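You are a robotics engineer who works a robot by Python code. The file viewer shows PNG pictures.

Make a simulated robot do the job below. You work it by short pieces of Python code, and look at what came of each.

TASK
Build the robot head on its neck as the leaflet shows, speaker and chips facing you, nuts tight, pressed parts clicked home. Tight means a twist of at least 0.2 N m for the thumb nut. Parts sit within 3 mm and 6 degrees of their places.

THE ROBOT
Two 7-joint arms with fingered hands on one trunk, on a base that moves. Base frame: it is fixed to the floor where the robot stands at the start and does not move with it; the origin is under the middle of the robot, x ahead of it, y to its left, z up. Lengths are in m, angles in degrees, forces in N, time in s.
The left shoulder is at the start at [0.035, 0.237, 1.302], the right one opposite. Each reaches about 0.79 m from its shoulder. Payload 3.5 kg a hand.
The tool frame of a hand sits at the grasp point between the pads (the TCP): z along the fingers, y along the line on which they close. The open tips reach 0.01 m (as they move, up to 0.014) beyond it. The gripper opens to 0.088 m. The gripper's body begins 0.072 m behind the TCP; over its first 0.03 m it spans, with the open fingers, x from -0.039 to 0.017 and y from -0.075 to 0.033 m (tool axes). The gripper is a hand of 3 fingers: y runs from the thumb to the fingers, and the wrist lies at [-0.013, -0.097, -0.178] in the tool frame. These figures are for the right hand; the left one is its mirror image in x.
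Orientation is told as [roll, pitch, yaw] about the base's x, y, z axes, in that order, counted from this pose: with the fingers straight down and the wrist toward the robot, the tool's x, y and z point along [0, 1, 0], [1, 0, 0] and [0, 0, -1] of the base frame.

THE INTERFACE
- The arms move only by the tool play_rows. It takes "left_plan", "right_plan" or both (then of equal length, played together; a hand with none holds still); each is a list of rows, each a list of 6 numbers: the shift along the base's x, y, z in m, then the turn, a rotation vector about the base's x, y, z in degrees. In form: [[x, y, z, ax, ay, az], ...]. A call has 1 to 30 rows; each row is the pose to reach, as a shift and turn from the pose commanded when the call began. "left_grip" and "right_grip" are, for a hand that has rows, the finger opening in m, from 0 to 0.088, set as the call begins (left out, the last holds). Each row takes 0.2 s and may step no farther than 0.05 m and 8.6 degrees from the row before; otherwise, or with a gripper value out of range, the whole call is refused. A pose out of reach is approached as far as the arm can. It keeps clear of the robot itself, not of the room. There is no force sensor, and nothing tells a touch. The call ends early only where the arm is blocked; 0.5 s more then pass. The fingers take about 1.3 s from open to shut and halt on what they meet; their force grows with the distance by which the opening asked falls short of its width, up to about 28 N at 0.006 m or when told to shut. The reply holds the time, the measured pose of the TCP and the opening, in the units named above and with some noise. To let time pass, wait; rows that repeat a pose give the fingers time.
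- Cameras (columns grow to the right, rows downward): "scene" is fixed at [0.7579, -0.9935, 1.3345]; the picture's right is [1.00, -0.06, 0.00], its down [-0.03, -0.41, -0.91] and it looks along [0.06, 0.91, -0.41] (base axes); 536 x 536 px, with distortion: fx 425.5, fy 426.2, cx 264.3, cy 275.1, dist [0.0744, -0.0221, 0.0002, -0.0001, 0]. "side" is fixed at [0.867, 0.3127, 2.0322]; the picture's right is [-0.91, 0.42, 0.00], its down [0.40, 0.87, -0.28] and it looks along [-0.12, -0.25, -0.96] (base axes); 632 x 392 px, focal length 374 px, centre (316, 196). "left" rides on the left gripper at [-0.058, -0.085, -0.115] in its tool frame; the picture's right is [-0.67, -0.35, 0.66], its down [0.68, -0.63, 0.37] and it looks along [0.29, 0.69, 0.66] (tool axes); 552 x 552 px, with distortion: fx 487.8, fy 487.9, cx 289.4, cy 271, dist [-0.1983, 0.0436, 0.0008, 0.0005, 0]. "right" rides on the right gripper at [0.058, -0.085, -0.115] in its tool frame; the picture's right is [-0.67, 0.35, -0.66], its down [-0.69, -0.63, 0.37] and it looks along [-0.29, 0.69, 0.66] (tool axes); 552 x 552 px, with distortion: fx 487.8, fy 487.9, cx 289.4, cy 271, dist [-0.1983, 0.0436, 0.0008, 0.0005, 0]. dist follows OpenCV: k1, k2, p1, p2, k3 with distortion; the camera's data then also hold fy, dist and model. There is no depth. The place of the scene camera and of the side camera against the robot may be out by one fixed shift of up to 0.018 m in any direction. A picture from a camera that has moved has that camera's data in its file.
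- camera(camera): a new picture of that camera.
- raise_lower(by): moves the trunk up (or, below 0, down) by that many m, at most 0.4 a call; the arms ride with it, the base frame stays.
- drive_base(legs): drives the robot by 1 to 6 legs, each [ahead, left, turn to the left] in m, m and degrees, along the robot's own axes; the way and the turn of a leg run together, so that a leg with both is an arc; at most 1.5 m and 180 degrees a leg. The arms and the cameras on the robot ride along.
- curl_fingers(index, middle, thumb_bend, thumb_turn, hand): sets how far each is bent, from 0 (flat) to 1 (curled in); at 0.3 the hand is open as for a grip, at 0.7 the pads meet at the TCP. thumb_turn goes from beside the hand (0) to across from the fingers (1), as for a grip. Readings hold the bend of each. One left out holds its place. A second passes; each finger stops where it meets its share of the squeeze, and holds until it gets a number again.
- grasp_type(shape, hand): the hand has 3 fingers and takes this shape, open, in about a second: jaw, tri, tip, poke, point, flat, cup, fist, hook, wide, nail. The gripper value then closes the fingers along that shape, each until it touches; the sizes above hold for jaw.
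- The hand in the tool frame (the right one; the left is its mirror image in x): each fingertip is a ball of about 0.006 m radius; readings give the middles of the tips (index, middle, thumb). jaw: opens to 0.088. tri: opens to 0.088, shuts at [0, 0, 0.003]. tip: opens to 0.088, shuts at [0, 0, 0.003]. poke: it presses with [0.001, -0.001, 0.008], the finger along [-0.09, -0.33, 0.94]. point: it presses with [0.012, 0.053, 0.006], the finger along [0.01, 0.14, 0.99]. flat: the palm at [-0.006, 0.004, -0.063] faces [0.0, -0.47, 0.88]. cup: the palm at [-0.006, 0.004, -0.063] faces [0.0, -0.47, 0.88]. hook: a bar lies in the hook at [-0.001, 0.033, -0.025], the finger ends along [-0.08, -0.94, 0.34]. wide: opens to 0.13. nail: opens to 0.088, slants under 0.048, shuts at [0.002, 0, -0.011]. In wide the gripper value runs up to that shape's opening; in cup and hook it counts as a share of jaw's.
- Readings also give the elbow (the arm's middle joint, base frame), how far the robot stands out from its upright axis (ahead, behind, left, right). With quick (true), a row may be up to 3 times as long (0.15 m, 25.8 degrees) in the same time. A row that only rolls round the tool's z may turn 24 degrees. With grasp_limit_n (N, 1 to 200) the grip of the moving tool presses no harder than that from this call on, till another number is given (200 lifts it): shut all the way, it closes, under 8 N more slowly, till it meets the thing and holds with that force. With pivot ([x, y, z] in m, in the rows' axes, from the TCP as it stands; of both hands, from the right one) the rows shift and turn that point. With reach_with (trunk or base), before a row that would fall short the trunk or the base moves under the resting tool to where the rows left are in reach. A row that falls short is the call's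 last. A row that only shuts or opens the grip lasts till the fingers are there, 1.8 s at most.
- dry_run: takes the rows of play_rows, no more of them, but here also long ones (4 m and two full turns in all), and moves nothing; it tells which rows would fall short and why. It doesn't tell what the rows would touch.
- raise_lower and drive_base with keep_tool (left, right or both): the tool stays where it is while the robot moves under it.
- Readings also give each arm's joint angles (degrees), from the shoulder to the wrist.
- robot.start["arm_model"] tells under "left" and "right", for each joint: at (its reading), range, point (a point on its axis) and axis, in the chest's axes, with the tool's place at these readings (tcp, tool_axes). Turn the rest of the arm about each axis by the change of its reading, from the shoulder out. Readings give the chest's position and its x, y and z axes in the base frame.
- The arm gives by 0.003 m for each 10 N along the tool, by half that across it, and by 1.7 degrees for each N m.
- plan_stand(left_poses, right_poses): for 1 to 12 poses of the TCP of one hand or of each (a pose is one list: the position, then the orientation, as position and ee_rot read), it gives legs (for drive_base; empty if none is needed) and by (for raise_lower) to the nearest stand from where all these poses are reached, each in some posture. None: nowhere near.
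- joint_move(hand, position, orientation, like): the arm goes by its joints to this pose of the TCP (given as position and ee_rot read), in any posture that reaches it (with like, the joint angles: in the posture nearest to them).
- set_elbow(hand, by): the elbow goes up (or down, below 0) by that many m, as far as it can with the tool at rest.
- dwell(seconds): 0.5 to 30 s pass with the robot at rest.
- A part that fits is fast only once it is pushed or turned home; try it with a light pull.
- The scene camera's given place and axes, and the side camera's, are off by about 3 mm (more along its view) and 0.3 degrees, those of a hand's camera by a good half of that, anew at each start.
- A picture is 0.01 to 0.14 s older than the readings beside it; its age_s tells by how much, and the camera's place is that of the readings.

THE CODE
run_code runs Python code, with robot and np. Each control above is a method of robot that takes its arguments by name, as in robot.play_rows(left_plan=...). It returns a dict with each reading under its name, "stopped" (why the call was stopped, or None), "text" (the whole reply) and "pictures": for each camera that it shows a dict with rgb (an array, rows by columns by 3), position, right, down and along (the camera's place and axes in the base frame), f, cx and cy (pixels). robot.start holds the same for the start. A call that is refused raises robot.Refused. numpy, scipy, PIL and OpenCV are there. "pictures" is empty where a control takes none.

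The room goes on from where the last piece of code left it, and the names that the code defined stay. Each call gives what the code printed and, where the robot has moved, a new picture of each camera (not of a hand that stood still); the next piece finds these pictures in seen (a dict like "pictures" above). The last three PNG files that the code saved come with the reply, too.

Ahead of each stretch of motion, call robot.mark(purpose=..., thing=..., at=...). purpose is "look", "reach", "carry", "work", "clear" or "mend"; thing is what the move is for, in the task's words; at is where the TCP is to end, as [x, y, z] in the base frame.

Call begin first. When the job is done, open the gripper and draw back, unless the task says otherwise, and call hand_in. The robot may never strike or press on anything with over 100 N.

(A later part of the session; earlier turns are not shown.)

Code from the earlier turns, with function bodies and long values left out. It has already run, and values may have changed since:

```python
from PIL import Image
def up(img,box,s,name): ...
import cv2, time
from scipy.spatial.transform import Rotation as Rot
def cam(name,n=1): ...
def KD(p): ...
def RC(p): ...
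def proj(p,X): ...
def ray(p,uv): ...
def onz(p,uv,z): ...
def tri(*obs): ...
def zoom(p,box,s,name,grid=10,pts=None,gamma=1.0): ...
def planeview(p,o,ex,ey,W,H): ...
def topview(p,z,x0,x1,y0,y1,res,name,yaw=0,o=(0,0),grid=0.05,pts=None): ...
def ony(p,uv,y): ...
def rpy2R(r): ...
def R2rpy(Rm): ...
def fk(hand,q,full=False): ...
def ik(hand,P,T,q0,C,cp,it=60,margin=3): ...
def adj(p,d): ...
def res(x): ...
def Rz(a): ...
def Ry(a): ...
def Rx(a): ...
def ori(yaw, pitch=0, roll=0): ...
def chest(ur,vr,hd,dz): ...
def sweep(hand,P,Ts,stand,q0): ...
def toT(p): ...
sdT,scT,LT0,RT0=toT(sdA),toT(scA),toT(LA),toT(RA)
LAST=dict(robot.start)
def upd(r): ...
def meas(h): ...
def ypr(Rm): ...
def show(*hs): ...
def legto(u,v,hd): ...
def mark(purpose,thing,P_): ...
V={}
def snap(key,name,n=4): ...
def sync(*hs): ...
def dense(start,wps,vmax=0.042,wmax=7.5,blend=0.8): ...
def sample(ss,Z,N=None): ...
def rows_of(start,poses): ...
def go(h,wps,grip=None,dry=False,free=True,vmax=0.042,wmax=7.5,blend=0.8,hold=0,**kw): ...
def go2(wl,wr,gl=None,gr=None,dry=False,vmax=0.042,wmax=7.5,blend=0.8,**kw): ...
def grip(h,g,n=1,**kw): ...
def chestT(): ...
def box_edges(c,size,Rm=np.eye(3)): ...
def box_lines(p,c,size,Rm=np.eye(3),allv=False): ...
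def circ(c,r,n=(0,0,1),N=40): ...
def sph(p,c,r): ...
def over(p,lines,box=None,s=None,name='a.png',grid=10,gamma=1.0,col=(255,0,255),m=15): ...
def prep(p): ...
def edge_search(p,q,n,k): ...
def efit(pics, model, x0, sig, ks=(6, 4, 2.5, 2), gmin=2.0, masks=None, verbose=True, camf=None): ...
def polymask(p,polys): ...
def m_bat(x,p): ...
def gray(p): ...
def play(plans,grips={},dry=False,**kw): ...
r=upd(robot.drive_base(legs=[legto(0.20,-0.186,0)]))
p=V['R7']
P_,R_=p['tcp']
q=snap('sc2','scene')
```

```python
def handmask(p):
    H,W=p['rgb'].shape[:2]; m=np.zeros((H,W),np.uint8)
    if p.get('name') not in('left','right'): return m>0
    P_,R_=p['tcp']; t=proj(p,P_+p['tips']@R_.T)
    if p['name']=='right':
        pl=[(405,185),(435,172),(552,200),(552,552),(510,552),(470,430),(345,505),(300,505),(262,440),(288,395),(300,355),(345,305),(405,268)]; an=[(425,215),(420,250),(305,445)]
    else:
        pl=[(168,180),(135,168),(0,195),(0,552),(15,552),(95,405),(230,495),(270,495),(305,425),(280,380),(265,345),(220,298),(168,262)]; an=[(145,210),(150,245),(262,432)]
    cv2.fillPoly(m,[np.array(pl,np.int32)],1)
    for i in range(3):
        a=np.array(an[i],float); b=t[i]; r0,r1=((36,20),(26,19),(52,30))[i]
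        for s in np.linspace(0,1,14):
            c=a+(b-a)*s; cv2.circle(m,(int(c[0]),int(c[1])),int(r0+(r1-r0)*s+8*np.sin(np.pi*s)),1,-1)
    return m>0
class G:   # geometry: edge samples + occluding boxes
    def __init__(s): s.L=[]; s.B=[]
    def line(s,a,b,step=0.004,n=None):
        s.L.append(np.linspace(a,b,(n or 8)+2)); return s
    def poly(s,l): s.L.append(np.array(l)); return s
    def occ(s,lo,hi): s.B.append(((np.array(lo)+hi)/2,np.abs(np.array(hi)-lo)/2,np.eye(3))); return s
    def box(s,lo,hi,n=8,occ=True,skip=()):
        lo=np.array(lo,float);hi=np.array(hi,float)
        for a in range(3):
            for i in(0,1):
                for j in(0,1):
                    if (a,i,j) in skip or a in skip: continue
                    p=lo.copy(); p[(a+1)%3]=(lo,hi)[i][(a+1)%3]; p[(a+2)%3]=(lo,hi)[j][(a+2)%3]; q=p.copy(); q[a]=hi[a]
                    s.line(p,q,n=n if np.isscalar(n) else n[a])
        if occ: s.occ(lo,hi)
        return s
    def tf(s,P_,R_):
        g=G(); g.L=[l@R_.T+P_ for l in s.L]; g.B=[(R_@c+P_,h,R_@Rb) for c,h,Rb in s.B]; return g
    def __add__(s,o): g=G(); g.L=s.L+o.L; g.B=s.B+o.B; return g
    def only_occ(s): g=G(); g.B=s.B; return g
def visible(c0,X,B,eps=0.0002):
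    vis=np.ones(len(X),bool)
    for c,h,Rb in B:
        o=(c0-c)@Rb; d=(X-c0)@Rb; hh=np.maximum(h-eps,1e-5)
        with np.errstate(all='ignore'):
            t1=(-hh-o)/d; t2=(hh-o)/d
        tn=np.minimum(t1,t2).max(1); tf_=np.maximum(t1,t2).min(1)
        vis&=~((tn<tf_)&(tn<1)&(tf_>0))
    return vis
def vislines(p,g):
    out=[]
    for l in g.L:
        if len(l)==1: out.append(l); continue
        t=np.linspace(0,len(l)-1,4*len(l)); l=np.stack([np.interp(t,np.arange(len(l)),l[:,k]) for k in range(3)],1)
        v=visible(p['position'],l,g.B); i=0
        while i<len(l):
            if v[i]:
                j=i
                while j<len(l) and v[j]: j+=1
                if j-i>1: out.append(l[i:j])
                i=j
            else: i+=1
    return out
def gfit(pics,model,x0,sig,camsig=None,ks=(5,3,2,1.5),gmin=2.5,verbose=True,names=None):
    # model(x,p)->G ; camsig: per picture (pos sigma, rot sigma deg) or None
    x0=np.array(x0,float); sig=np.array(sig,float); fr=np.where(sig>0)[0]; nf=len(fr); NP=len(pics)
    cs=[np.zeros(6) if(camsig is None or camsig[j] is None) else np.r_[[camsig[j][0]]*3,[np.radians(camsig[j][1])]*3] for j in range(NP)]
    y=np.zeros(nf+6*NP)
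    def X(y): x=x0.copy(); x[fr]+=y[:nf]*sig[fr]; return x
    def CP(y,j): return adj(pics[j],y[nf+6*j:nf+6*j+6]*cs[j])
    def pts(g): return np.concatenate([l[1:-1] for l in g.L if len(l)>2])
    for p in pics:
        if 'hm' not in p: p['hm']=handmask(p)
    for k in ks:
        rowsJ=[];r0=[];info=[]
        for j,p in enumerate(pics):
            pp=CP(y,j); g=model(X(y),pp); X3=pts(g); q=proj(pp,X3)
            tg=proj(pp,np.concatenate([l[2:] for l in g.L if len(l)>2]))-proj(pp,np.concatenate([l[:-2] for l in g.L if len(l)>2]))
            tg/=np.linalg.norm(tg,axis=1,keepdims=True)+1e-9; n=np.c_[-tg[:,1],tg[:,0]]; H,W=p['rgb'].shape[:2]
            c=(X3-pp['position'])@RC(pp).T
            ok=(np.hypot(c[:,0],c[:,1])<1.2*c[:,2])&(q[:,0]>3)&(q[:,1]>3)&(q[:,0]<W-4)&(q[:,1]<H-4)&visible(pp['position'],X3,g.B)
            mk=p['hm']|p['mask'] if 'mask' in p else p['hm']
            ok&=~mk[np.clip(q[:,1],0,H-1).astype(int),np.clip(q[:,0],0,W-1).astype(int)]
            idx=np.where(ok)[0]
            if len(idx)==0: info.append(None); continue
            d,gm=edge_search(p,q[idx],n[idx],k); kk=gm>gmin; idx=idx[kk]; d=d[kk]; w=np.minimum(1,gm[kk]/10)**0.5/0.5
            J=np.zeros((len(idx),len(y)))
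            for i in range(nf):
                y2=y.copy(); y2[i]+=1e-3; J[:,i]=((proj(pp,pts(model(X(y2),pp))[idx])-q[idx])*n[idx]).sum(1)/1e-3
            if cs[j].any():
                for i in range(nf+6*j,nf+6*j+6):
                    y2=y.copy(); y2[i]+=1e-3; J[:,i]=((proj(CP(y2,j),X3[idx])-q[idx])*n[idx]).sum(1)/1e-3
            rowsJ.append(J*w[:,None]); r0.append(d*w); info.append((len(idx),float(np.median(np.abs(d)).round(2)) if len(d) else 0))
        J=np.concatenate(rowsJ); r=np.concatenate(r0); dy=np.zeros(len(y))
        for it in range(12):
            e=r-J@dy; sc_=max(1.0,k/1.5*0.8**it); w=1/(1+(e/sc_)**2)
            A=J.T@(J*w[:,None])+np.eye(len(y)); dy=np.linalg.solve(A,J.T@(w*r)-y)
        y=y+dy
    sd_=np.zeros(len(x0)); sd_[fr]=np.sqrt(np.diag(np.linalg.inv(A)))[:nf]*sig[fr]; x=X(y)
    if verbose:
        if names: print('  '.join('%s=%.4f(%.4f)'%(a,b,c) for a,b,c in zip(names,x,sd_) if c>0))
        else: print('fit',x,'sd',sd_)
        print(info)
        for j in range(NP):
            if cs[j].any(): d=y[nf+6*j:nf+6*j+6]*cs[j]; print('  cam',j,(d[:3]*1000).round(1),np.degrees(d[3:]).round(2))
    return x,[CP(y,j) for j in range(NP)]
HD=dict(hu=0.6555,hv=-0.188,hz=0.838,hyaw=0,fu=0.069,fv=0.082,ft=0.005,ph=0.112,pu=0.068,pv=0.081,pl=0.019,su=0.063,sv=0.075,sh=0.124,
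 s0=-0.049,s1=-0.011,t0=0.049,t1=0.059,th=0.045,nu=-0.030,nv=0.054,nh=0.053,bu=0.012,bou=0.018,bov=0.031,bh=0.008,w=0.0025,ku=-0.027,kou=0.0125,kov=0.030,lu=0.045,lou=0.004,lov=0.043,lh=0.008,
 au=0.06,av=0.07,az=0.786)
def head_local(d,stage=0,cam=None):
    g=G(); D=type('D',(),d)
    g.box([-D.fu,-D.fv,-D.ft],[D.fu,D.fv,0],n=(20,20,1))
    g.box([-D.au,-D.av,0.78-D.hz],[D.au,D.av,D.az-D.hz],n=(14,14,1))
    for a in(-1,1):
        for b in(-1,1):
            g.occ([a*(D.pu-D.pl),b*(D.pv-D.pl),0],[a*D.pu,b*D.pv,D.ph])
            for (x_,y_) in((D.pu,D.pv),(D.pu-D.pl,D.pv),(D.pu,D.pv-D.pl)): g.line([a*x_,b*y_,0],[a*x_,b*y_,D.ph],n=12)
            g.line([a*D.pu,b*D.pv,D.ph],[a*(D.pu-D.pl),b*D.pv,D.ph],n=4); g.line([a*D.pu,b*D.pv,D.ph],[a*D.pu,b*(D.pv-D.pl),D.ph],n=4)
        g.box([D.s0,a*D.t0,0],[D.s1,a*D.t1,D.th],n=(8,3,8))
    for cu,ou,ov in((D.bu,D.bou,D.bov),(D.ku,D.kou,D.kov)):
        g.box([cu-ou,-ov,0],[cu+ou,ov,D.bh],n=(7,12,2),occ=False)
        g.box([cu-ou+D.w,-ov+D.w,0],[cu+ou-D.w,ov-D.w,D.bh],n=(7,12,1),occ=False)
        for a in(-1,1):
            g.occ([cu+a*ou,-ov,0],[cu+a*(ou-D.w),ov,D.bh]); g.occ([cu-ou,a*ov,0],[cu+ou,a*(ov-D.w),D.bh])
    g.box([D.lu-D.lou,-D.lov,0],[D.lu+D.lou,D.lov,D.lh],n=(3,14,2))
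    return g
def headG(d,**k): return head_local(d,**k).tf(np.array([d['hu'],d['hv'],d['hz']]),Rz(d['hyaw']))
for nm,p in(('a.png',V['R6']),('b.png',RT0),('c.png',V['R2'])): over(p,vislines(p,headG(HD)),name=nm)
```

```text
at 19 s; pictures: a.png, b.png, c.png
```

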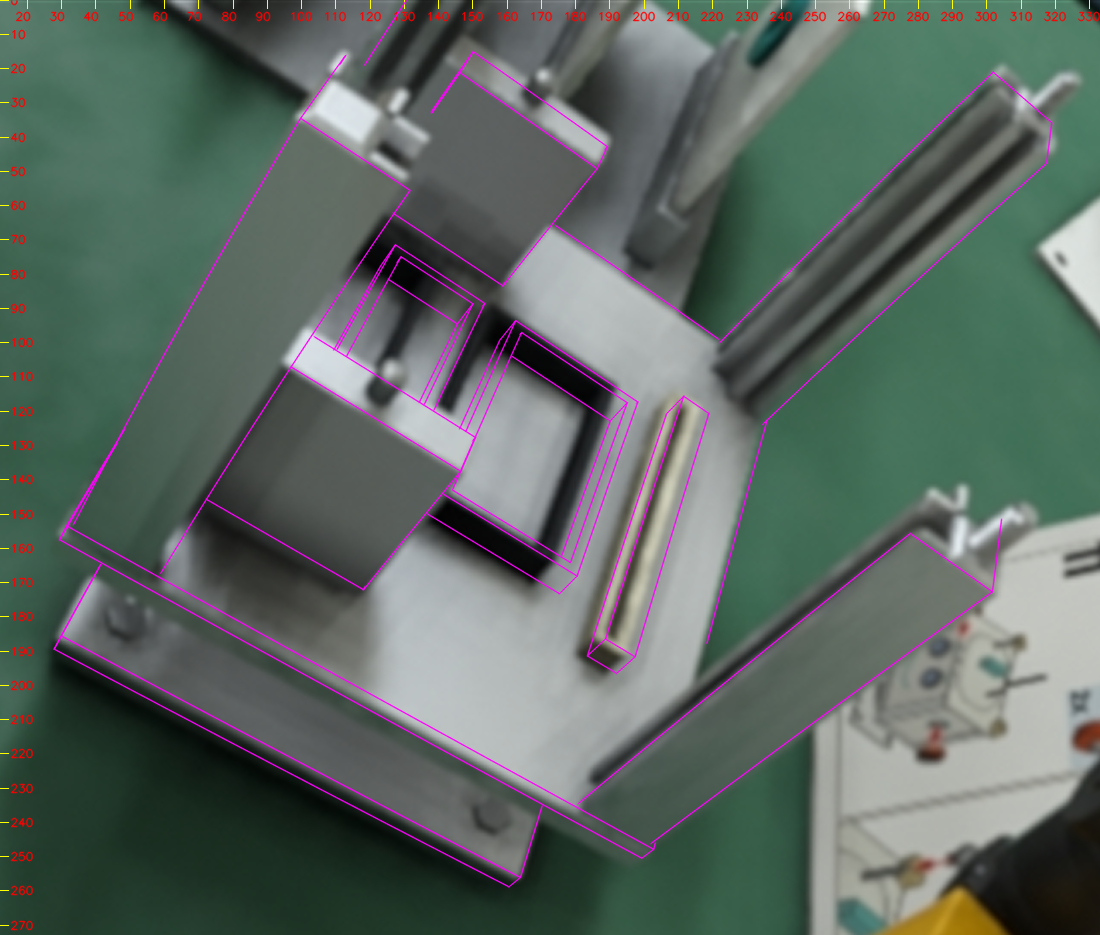

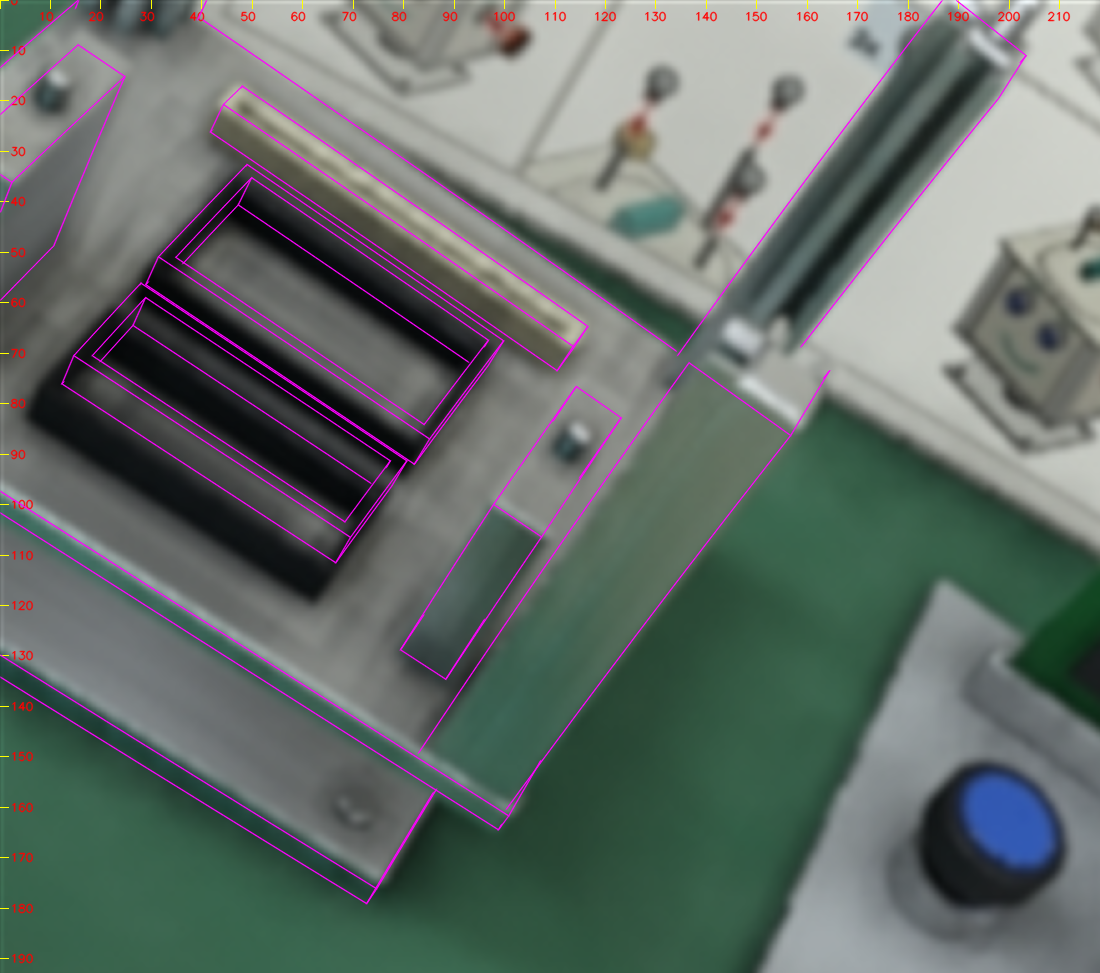

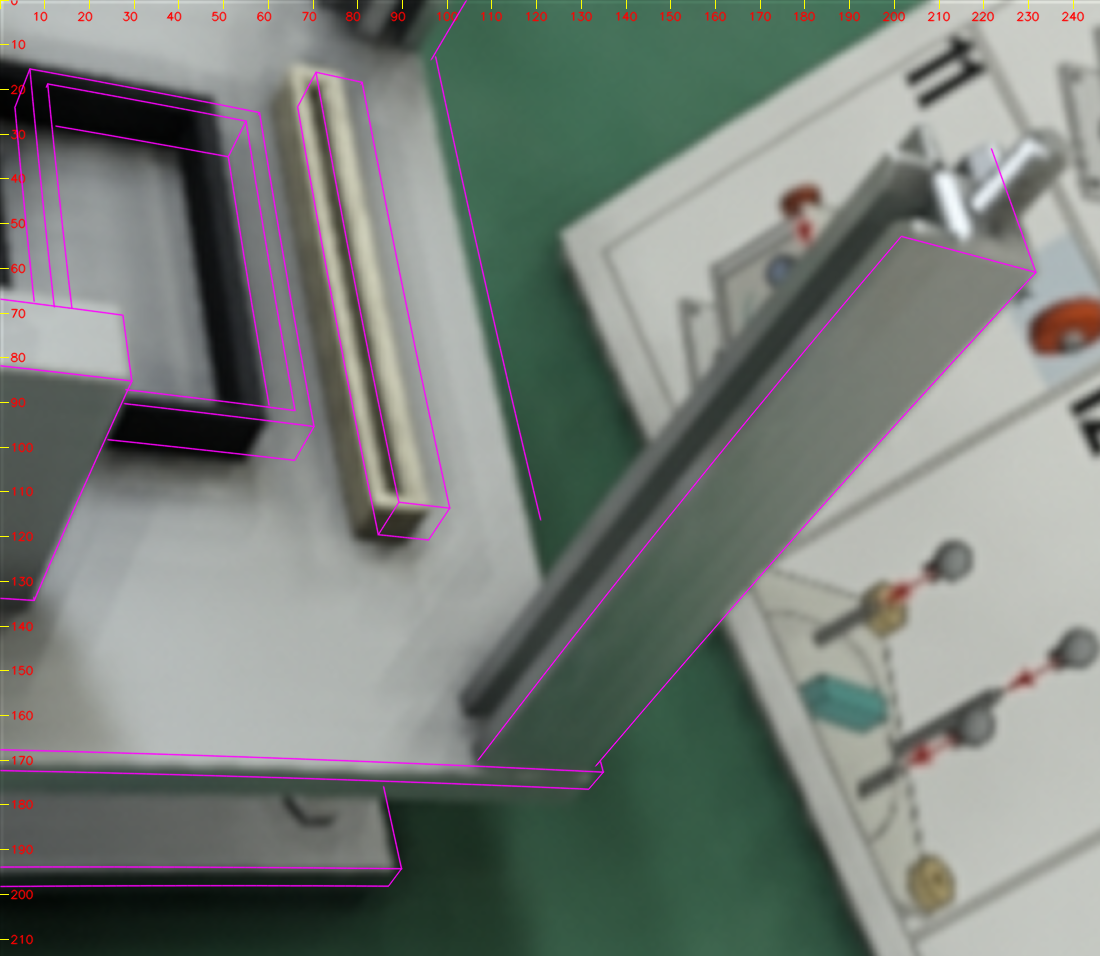

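```python
def rim(g,cu,cv_,ou,ov,w,z0,z1,c,n=(7,12)):
    # dark rectangular rim: only its outline against the floor
    for ax in(0,1):
        o=(ou,ov); cen=(cu,cv_)
        for a in(-1,1):
            for inner in(0,1):
                h=o[ax]-inner*w; hl=o[1-ax]-inner*w; pos=cen[ax]+a*h
                facing=((c[ax]-pos)*a*(1-2*inner))>0
                z=z0 if facing else z1
                A=np.zeros(3);B=np.zeros(3);A[ax]=B[ax]=pos;A[1-ax]=cen[1-ax]-hl;B[1-ax]=cen[1-ax]+hl;A[2]=B[2]=z
                g.line(A,B,n=n[1-ax])
    for a in(-1,1):
        g.occ([cu+a*ou,cv_-ov,z0],[cu+a*(ou-w),cv_+ov,z1]); g.occ([cu-ou,cv_+a*ov,z0],[cu+ou,cv_+a*(ov-w),z1])
def head_local(d,c):
    g=G(); D=type('D',(),d)
    g.box([-D.fu,-D.fv,-D.ft],[D.fu,D.fv,0],n=(20,20,1))
    g.box([-D.au,-D.av,0.78-D.hz],[D.au,D.av,D.az-D.hz],n=(14,14,1))
    for a in(-1,1):
        for b in(-1,1):
            g.occ([a*(D.pu-D.pl),b*(D.pv-D.pl),0],[a*D.pu,b*D.pv,D.ph])
            for (x_,y_) in((D.pu,D.pv),(D.pu-D.pl,D.pv),(D.pu,D.pv-D.pl)): g.line([a*x_,b*y_,0],[a*x_,b*y_,D.ph],n=12)
            g.line([a*D.pu,b*D.pv,D.ph],[a*(D.pu-D.pl),b*D.pv,D.ph],n=4); g.line([a*D.pu,b*D.pv,D.ph],[a*D.pu,b*(D.pv-D.pl),D.ph],n=4)
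        g.box([D.s0,a*D.t0,0],[D.s1,a*D.t1,D.th],n=(8,3,8))
    rim(g,D.bu,0,D.bou,D.bov,D.w,0,D.bh,c); rim(g,D.ku,0,D.kou,D.kov,D.w,0,D.bh,c)
    g.box([D.lu-D.lou,-D.lov,0],[D.lu+D.lou,D.lov,D.lh],n=(3,14,2))
    return g
def HP(d=None): d=d or HD; return np.array([d['hu'],d['hv'],d['hz']]),Rz(d['hyaw'])
def headG(d,p): P_,R_=HP(d); return head_local(d,(p['position']-P_)@R_).tf(P_,R_)
HD.update(bu=0.005,ku=-0.0375,lu=0.0425,fu=0.068,fv=0.082,pu=0.068,pv=0.082,bov=0.0315,ft=0.006)
hk=list(HD)
hs=dict.fromkeys(hk,0.002); hs.update(hyaw=1,su=0,sv=0,sh=0,nu=0,nv=0,nh=0,hu=.004,hv=.004,hz=.004)
pics=[V['R6'],V['R2'],V['R1'],V['R7'],RT0,LT0,V['L2'],scT,sdT]
xh,cps=gfit(pics,lambda x,p:headG(dict(zip(hk,x)),p),[HD[k] for k in hk],[hs[k] for k in hk],camsig=[(0.0012,0.15)]*len(pics),ks=(4,3,2,2,1.5),names=hk)
HD=dict(zip(hk,xh))
for nm,j in(('a.png',0),('b.png',4),('c.png',3)): over(cps[j],vislines(cps[j],headG(HD,cps[j])),name=nm)
```

```text
hu=0.6566(0.0005)  hv=-0.1878(0.0005)  hz=0.8319(0.0002)  hyaw=0.2432(0.0519)  fu=0.0698(0.0001)  fv=0.0830(0.0001)  ft=0.0003(0.0001)  ph=0.1155(0.0002)  pu=0.0688(0.0001)  pv=0.0821(0.0001)  pl=0.0180(0.0001)  s0=-0.0529(0.0001)  s1=-0.0105(0.0001)  t0=0.0484(0.0001)  t1=0.0605(0.0001)  th=0.0481(0.0001)  bu=0.0061(0.0001)  bou=0.0186(0.0001)  bov=0.0316(0.0001)  bh=0.0092(0.0001)  w=0.0025(0.0001)  ku=-0.0390(0.0001)  kou=0.0133(0.0001)  kov=0.0314(0.0001)  lu=0.0446(0.0001)  lou=0.0031(0.0000)  lov=0.0439(0.0001)  lh=0.0090(0.0001)  au=0.0605(0.0001)  av=0.0708(0.0001)  az=0.7802(0.0002)
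[(415, 0.2), (189, 0.17), (188, 0.17), (246, 0.18), (376, 0.29), (190, 0.29), (51, 0.09), (434, 0.32), (591, 0.36)]
  cam 0 [ 0.7  1.  -2.6] [-0.28 -0.15 -0.04]
  cam 1 [ 1.4  0.4 -2.5] [-0.26 -0.11 -0.14]
  cam 2 [ 1.7 -0.3 -2.1] [-0.18 -0.18  0.01]
  cam 3 [ 1.3  0.2 -2.1] [-0.21  0.02 -0.32]
  cam 4 [-0.8 -0.5 -0.5] [ 0.14  0.31 -0.11]
  cam 5 [-1.5  0.  -1.2] [ 0.03 -0.01  0.26]
  cam 6 [-2.3  0.2 -1.4] [0.01 0.2  0.  ]
  cam 7 [-0.7 -1.8  0.2] [-0.13  0.22 -0.05]
  cam 8 [0.1 0.9 1. ] [-0.01  0.01 -0.03]
at 19 s; pictures: a.png, b.png, c.png
```

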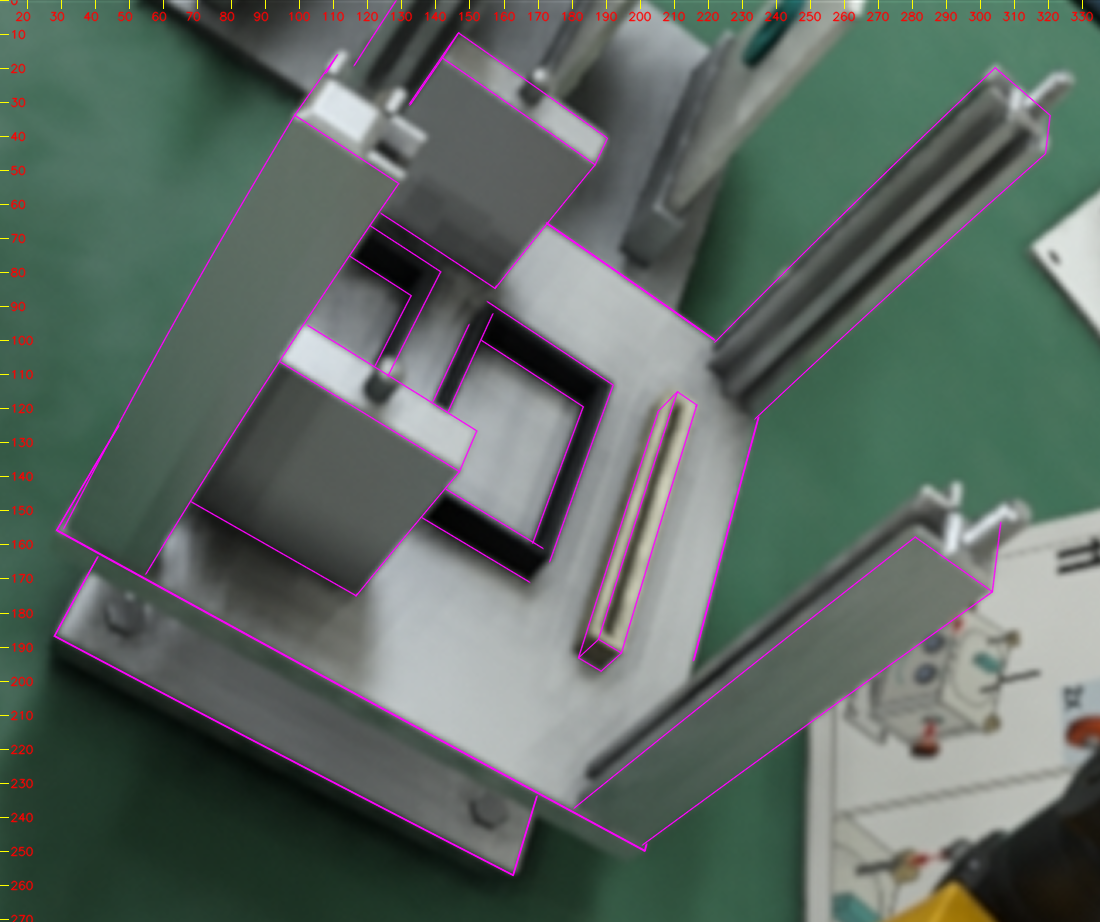

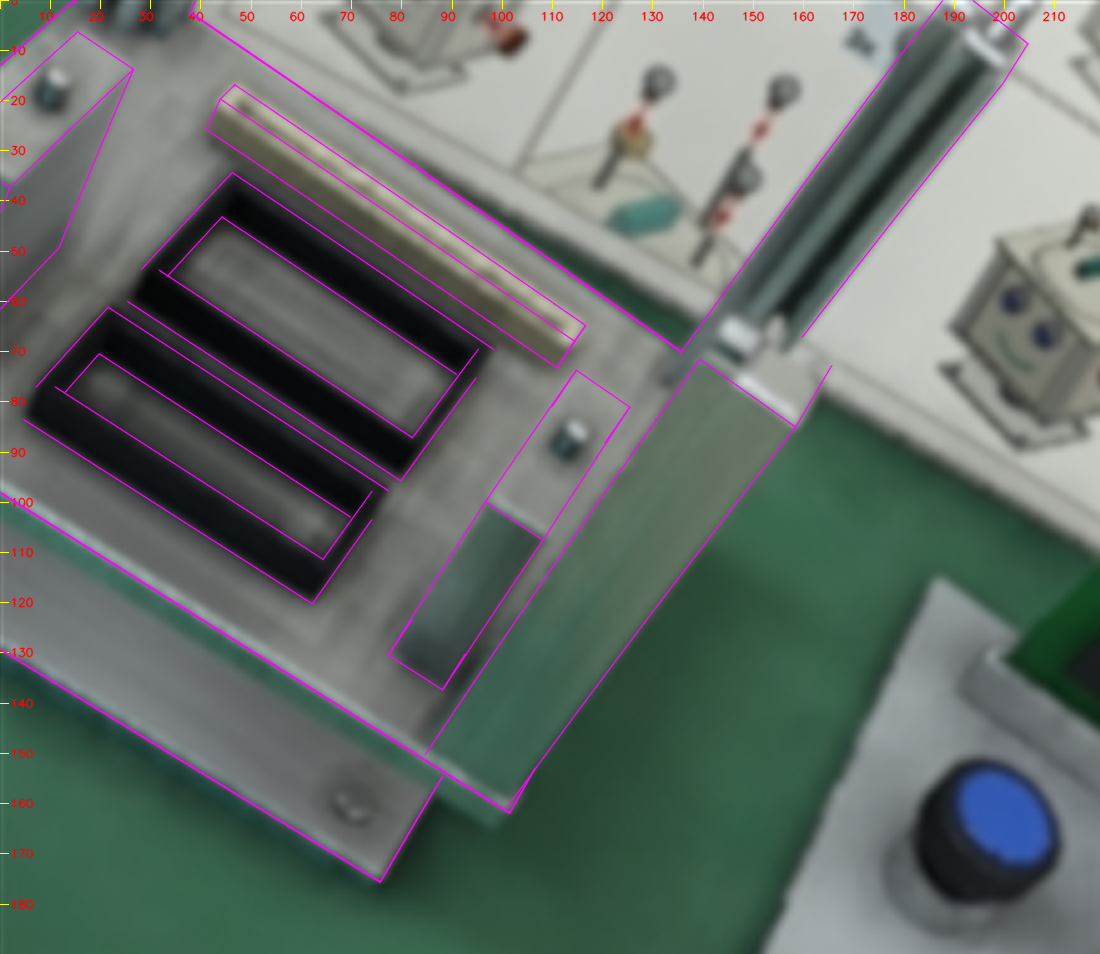

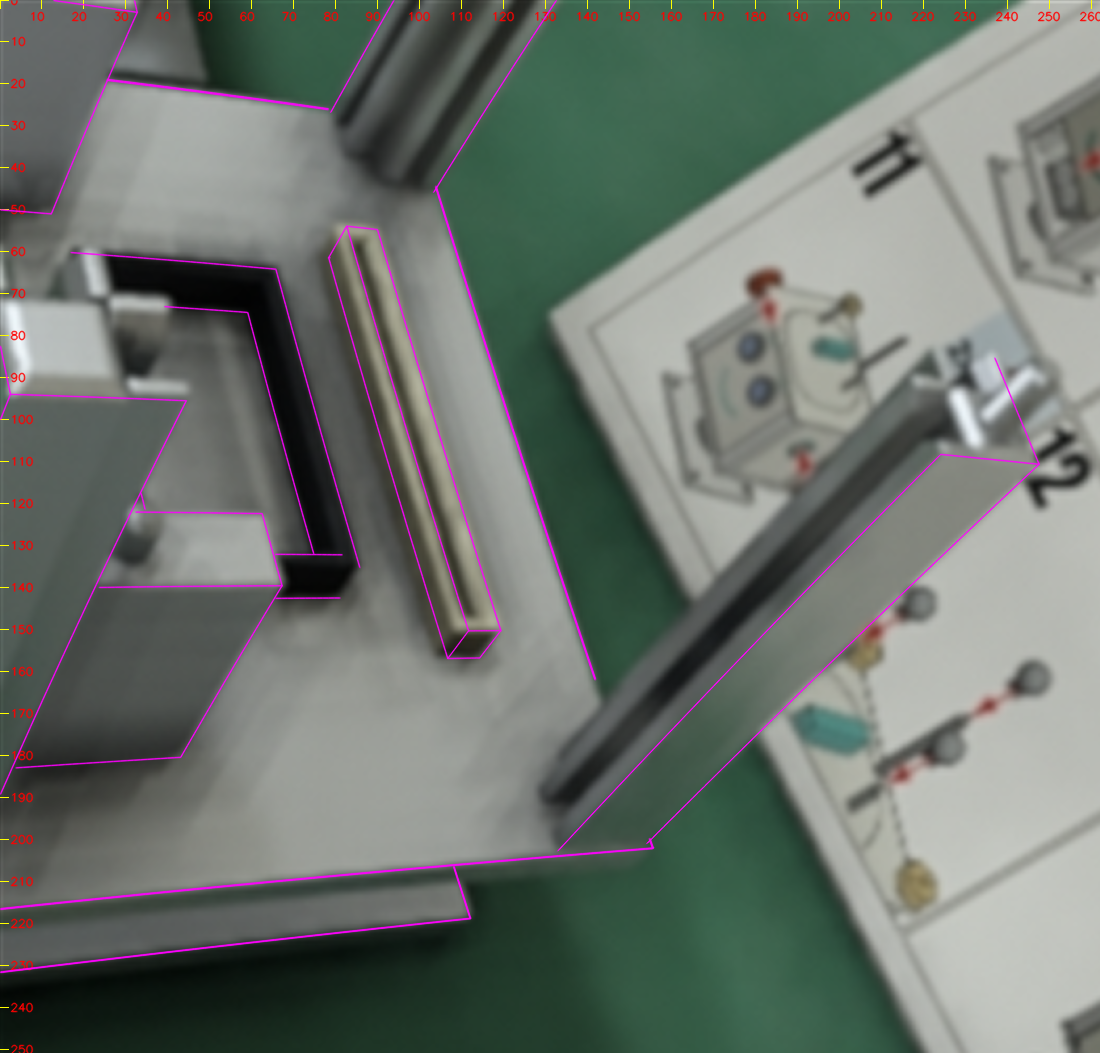

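```python
def rect(g,lo,hi,z,n=(10,10)):
    for y_ in(lo[1],hi[1]): g.line([lo[0],y_,z],[hi[0],y_,z],n=n[0])
    for x_ in(lo[0],hi[0]): g.line([x_,lo[1],z],[x_,hi[1],z],n=n[1])
def head_local(d,c):
    g=G(); D=type('D',(),d)
    rect(g,(-D.fu,-D.fv),(D.fu,D.fv),0,(20,20)); g.occ([-D.fu,-D.fv,-0.006],[D.fu,D.fv,0])
    rect(g,(-D.au,-D.av),(D.au,D.av),D.az-D.hz,(14,14))
    for a in(-1,1):
        for b in(-1,1):
            g.occ([a*(D.pu-D.pl),b*(D.pv-D.pl),0],[a*D.pu,b*D.pv,D.ph])
            for (x_,y_) in((D.pu,D.pv),(D.pu-D.pl,D.pv),(D.pu,D.pv-D.pl)): g.line([a*x_,b*y_,0],[a*x_,b*y_,D.ph],n=12)
            g.line([a*D.pu,b*D.pv,D.ph],[a*(D.pu-D.pl),b*D.pv,D.ph],n=4); g.line([a*D.pu,b*D.pv,D.ph],[a*D.pu,b*(D.pv-D.pl),D.ph],n=4)
        g.box([D.s0,a*D.t0,0],[D.s1,a*D.t1,D.th],n=(8,3,8))
    rim(g,D.bu,0,D.bou,D.bov,D.w,0,D.bh,c); rim(g,D.ku,0,D.kou,D.kov,D.w,0,D.bh,c)
    rect(g,(D.lu-D.lou,-D.lov),(D.lu+D.lou,D.lov),D.lh,(3,14)); g.occ([D.lu-D.lou,-D.lov,0],[D.lu+D.lou,D.lov,D.lh])
    return g
HD.update(hz=0.835,az=0.785,ph=0.113,lu=0.0435,lou=0.004,fu=0.069,fv=0.082,th=0.047)
hs['ft']=0
xh,cps=gfit(pics,lambda x,p:headG(dict(zip(hk,x)),p),[HD[k] for k in hk],[hs[k] for k in hk],camsig=[(0.001,0.15)]*len(pics),ks=(3,2,2,1.5),names=hk)
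HD=dict(zip(hk,xh))
for nm,j in(('a.png',0),('b.png',1),('c.png',5)): over(cps[j],vislines(cps[j],headG(HD,cps[j])),name=nm)
```

```text
hu=0.6562(0.0005)  hv=-0.1892(0.0005)  hz=0.8374(0.0006)  hyaw=0.1363(0.0523)  fu=0.0689(0.0001)  fv=0.0825(0.0001)  ph=0.1142(0.0002)  pu=0.0681(0.0001)  pv=0.0813(0.0001)  pl=0.0178(0.0001)  s0=-0.0525(0.0002)  s1=-0.0106(0.0001)  t0=0.0483(0.0001)  t1=0.0601(0.0001)  th=0.0475(0.0001)  bu=0.0059(0.0001)  bou=0.0183(0.0001)  bov=0.0314(0.0001)  bh=0.0090(0.0001)  w=0.0026(0.0001)  ku=-0.0385(0.0001)  kou=0.0133(0.0001)  kov=0.0312(0.0001)  lu=0.0450(0.0001)  lou=0.0032(0.0000)  lov=0.0421(0.0001)  lh=0.0065(0.0002)  au=0.0602(0.0002)  av=0.0706(0.0002)  az=0.7868(0.0007)
[(333, 0.19), (150, 0.22), (70, 0.22), (186, 0.27), (328, 0.35), (161, 0.34), (47, 0.2), (345, 0.32), (497, 0.41)]
  cam 0 [ 0.5  1.6 -0.5] [-0.12 -0.12 -0.11]
  cam 1 [1.4 0.4 0. ] [-0.12 -0.14 -0.1 ]
  cam 2 [-0.2 -0.4 -0.4] [-0.1  -0.15  0.14]
  cam 3 [ 1.4 -0.2  0. ] [-0.06 -0.07 -0.28]
  cam 4 [-1.1 -0.4  0.6] [ 0.03 -0.06 -0.16]
  cam 5 [-1.  -0.4 -0.6] [-0.22 -0.13  0.08]
  cam 6 [-0.6 -0.6 -0.2] [ 0.04  0.03 -0.12]
  cam 7 [-0.1 -0.1  0.4] [0.01 0.   0.09]
  cam 8 [-0.2  0.2  0.1] [-0.09  0.07 -0.03]
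at 19 s; pictures: a.png, b.png, c.png
```

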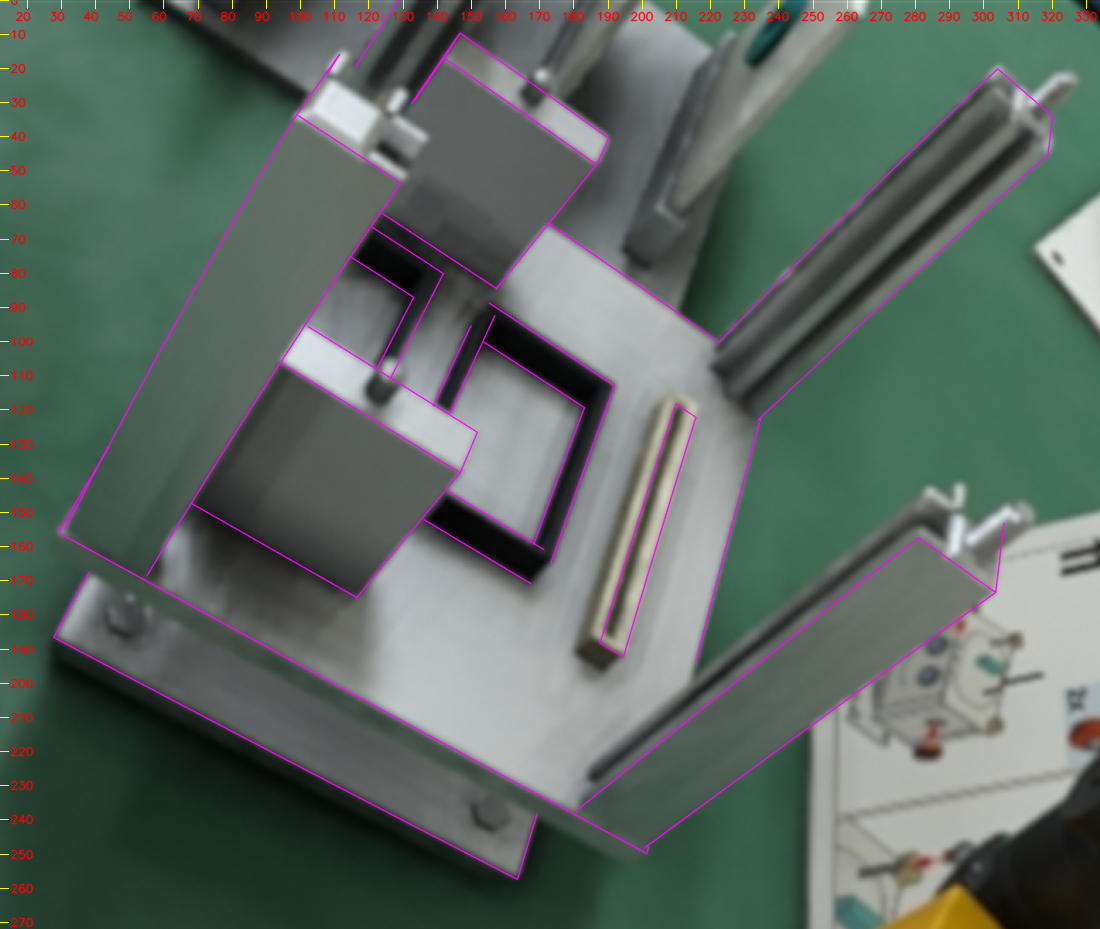

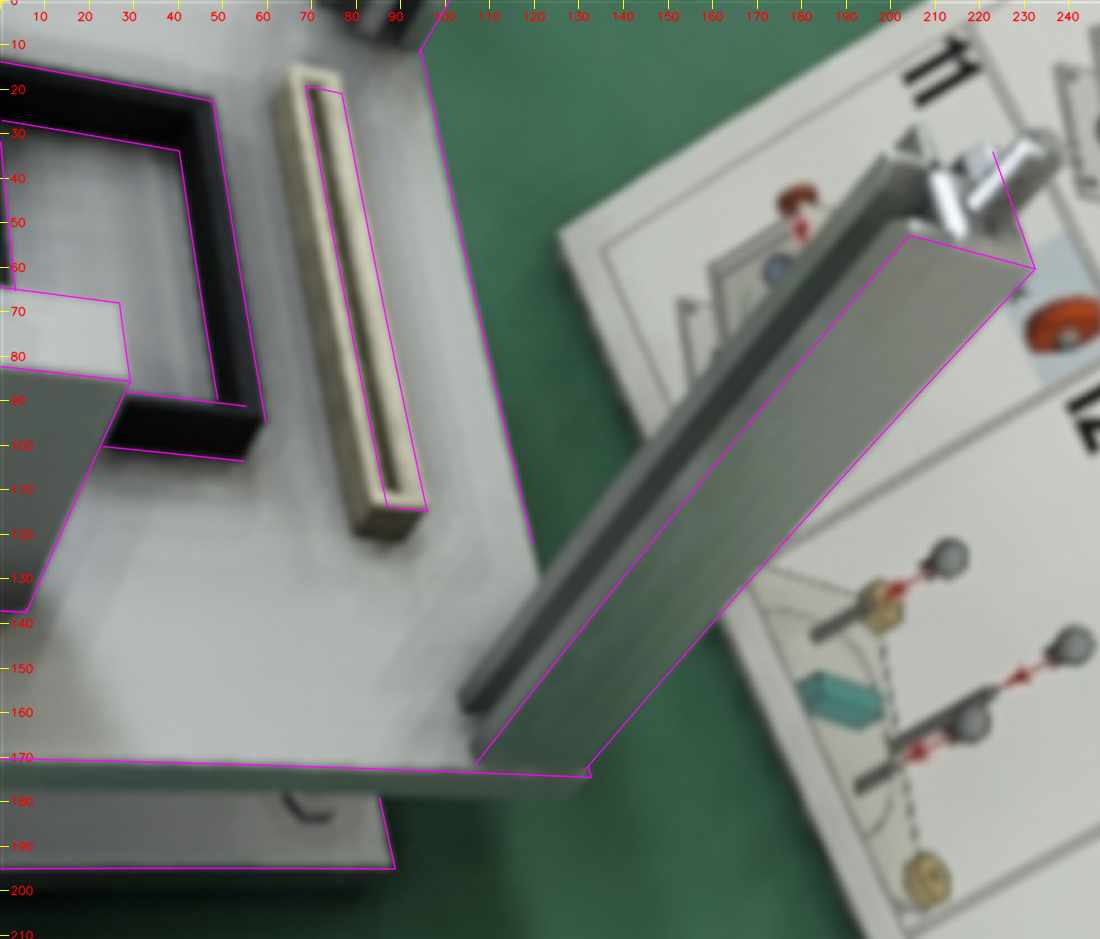

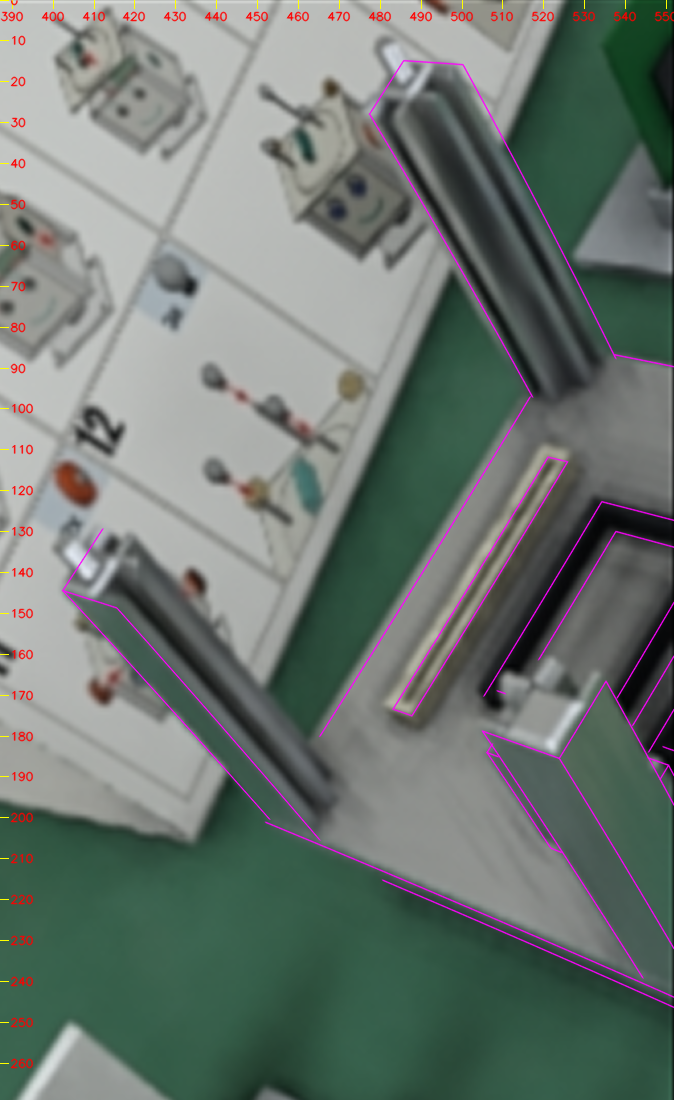

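```python
HPo,HRo=HP()
def toH(X): return (np.array(X)-HP()[0])@HP()[1]
def frH(X): return np.array(X)@HP()[1].T+HP()[0]
CPS=dict(zip(['R6','R2','R1','R7','R0','L0','L2','sc','sd'],cps))
for o in ([('R6',(211,118.5)),('R2',(70.5,19)),('R0',(48,21.3)),('L0',(486,173))],[('R6',(190.5,186)),('R2',(88.8,110)),('R0',(112,65)),('L0',(522,112))]):
    X,e=tri(*[(CPS[k],uv) for k,uv in o]); print('slot',toH(X),e)
for o in ([('R6',(170.5,22.5)),('R0',(11.5,15.5))],[('R6',(126.5,108)),('R0',(114.5,86))],[('R6',(324,23)),('L0',(403,133.5))],[('R6',(311,150.5)),('R2',(233,33.5)),('L0',(481.5,11.5))]):
    X,e=tri(*[(CPS[k],uv) for k,uv in o]); print('pin/stud',toH(X),e)
def posx(x): return np.array(x[:3]),Rot.from_rotvec(x[3:6],degrees=True).as_matrix()
def boxG(size,n=10): h=np.array(size)/2; return G().box(-h,h,n=n)
BAT=boxG([0.056,0.030,0.038],n=14)
def partfit(p,Gm,P0,R0_,sp=0.004,sr=3,ks=(8,5,3,2),occ=None,gmin=2.5,verbose=True):
    def md(x,pp):
        g=(Gm(((pp['position']-P0-x[:3])@(posx(x)[1]@R0_))) if callable(Gm) else Gm).tf(P0+x[:3],posx(x)[1]@R0_)
        return g+occ.only_occ() if occ else g
    sg=np.r_[np.broadcast_to(sp,3),np.broadcast_to(sr,3)]
    x,_=gfit([p],md,np.zeros(6),sg,ks=ks,gmin=gmin,verbose=verbose)
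    return P0+x[:3],posx(x)[1]@R0_
def rel(A,B): return (B[0]-A[0])@A[1],A[1].T@B[1]      # B in A
def comp(A,B): return A[0]+A[1]@B[0],A[1]@B[1]
def inv(A): return -A[1].T@A[0],A[1].T
def campose(p): return np.array(p['position']),RC(p).T
def ang(Rm): return Rot.from_matrix(Rm).as_euler('ZYX',degrees=True).round(2)
b0=rel(campose(V['R5']),(np.array([1.0215,-0.6663,0.7995]),Rz(-2.6)))
res_=[]
for k in('R5','R6','R7'):
    p=V[k]; B=partfit(p,BAT,*comp(campose(p),b0)); res_.append(rel(campose(p),B)); print(k,'in tool',rel(p['tcp'],B)[0],ang(B[1]),ypr(p['tcp'][1]))
over(p,vislines(p,BAT.tf(*B)))
OFF={}
for h,ks_ in(('right',[k for k in V if k[0]=='R']),('left',[k for k in V if k[0]=='L'])):
    o=[rel(V[k]['tcp'],campose(V[k])) for k in ks_]
    OFF[h]=(np.mean([a[0] for a in o],0),Rot.from_matrix([a[1] for a in o]).mean().as_matrix()); print(h,OFF[h][0],np.std([a[0] for a in o],0))
```

```text
slot [0.043  0.0405 0.0085] [[0.7, 0.1], [0.8, 0.1], [-1.1, -0.0], [0.8, -0.5]]
slot [ 0.0434 -0.0402  0.0089] [[0.9, -0.1], [1.2, -0.6], [0.1, 0.4], [1.0, 0.5]]
pin/stud [-0.0319  0.0537  0.0551] [[0.3, -0.1], [-0.0, 0.3]]
pin/stud [-0.0318 -0.0541  0.0548] [[-0.4, 0.2], [0.0, -0.3]]
pin/stud [0.0619 0.0757 0.1264] [[0.6, -0.0], [0.4, 0.2]]
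pin/stud [ 0.0627 -0.0745  0.1257] [[-0.1, 0.3], [1.1, -0.8], [0.5, 0.3]]
fit [-0.0009  0.0011  0.0001  0.4019 -0.1681  0.5468] sd [0.0002 0.0002 0.0005 0.1207 0.1677 0.1149]
[(53, 0.09)]
R5 in tool [ 0.0002 -0.0011  0.0052] [-2.05 -0.15  0.41] [-2.2  0.3 -0.1]
fit [-0.001   0.0005  0.0011 -0.4777  2.044  -0.2204] sd [0.0003 0.0002 0.0006 0.2395 0.1716 0.0975]
[(53, 0.19)]
R6 in tool [-0.0009 -0.0019  0.0035] [69.46  1.19  1.64] [70.1  0.4  0. ]
fit [ 0.0007  0.0009 -0.0006  0.5535  1.8717  0.3094] sd [0.0003 0.     0.0005 0.1798 0.285  0.1023]
[(60, 0.32)]
R7 in tool [ 0.0001 -0.0017  0.0063] [33.21  1.38  1.44] [33.2  0.4 -0.1]
right [ 0.057  -0.0844 -0.116 ] [0.0006 0.0012 0.0006]
left [-0.0581 -0.085  -0.1144] [0.0004 0.0013 0.0004]
at 19 s; pictures: a.png
```

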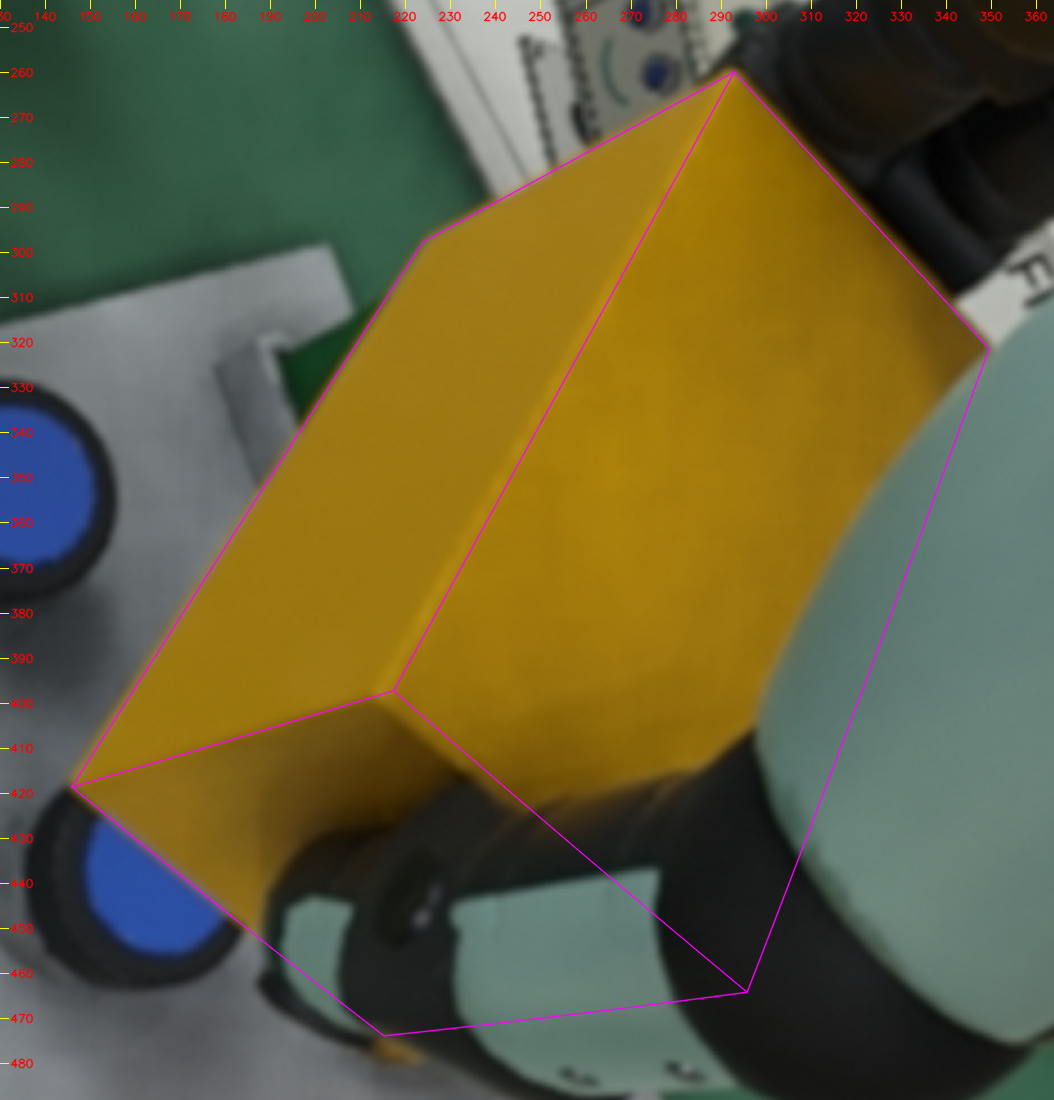

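```python
HD.update(lu=0.0433,lou=0.0042,lov=0.0432,lh=0.009,nu=-0.032,nv=0.054,nh=0.055,su=0.0623,sv=0.075,sh=0.126)
def head_local(d,c):
    g=G(); D=type('D',(),d)
    rect(g,(-D.fu,-D.fv),(D.fu,D.fv),0,(20,20)); g.occ([-D.fu,-D.fv,-0.006],[D.fu,D.fv,0])
    rect(g,(-D.au,-D.av),(D.au,D.av),D.az-D.hz,(14,14))
    for a in(-1,1):
        for b in(-1,1):
            g.occ([a*(D.pu-D.pl),b*(D.pv-D.pl),0],[a*D.pu,b*D.pv,D.ph])
            for (x_,y_) in((D.pu,D.pv),(D.pu-D.pl,D.pv),(D.pu,D.pv-D.pl)): g.line([a*x_,b*y_,0],[a*x_,b*y_,D.ph],n=12)
            g.line([a*D.pu,b*D.pv,D.ph],[a*(D.pu-D.pl),b*D.pv,D.ph],n=4); g.line([a*D.pu,b*D.pv,D.ph],[a*D.pu,b*(D.pv-D.pl),D.ph],n=4)
        g.box([D.s0,a*D.t0,0],[D.s1,a*D.t1,D.th],n=(8,3,8))
    rim(g,D.bu,0,D.bou,D.bov,D.w,0,D.bh,c); rim(g,D.ku,0,D.kou,D.kov,D.w,0,D.bh,c)
    g.occ([D.lu-D.lou,-D.lov,0],[D.lu+D.lou,D.lov,D.lh])
    return g
p=V['L1']; TZ=0.7805
a=onz(p,[(316,309),(348.5,286),(320,320)],TZ+0.03); print(a)
def m_spk(x,p): return boxG(x[4:7]).tf(np.array([x[0],x[1],TZ+x[6]/2]),Rz(x[3]))
V['L1']['mask']=polymask(p,[[(353,291),(490,270),(520,310),(400,325)]])
c=(a[1]+a[2])/2
xs,cp_=gfit([p,sdT],m_spk,[c[0],c[1],0,-60,0.056,0.02,0.03],[.005,.005,0,8,.002,.002,.003],camsig=[(0.001,0.1)]*2)
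over(cp_[0],vislines(cp_[0],m_spk(xs,p)),name='a.png'); over(cp_[1],vislines(cp_[1],m_spk(xs,p)),name='b.png',box=(390,262,470,310))
Cc,cc=chestT(); q=np.array(LAST['left_joint angles'])
for s in np.linspace(0,1,8):
    q,e=ik('left',np.array([0.65,0.008,1.04])*(1-s)+s*np.array([xs[0],xs[1],0.80]),ori(s*(xs[3]-90)),q,Cc,cc); print(q.round(0),round(e,4),Cc@fk('left',q,True)[2][3]+cc)
go('left',[([xs[0],xs[1],0.98],ori(-75)),([xs[0],xs[1],0.86],ori(xs[3]-90)),([xs[0],xs[1],0.798],None)],dry=True)
```

```text
[[0.6216 0.2277 0.8105]
 [0.6472 0.1781 0.8105]
 [0.6055 0.2186 0.8105]]
fit [  0.625    0.1966   0.     -61.5259   0.0553   0.0197   0.0318] sd [0.0013 0.0014 0.     0.427  0.0003 0.0003 0.0005]
[(78, 0.33), (90, 0.31)]
  cam 0 [-0.2 -0.3 -0. ] [-0.03  0.04  0.01]
  cam 1 [ 0.2  0.4 -0.1] [ 0.08 -0.04 -0.03]
[ 78.  74. -59. 131.  92. -99. 106.] 0.0001 [0.4471 0.2874 1.2039]
[ 63.  82. -51. 129.  87. -73.  67.] 0.0 [0.3987 0.3197 1.1852]
[ 54.  86. -50. 122.  99. -55.  22.] 0.0 [0.3717 0.3323 1.1788]
[ 48.  83. -48. 111. 122. -58. -21.] 0.0001 [0.3691 0.333  1.1588]
[ 46.  77. -48.  98. 137. -75. -48.] 0.0001 [0.3823 0.3245 1.1303]
[ 48.  70. -50.  85. 146. -95. -65.] 0.0 [0.4044 0.3081 1.1064]
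[  51.   64.  -53.   73.  149. -113.  -80.] 0.0 [0.4279 0.287  1.0873]
[  52.   58.  -56.   63.  146. -126.  -95.] 0.0002 [0.446  0.2648 1.0692]
every row is in reach
left fingertips at the last pose, as now bent (base frame): [[0.504, 0.333, 0.797], [0.513, 0.322, 0.796], [0.578, 0.399, 0.798]]
at 19 s; pictures: scene, side, a.png, b.png
```

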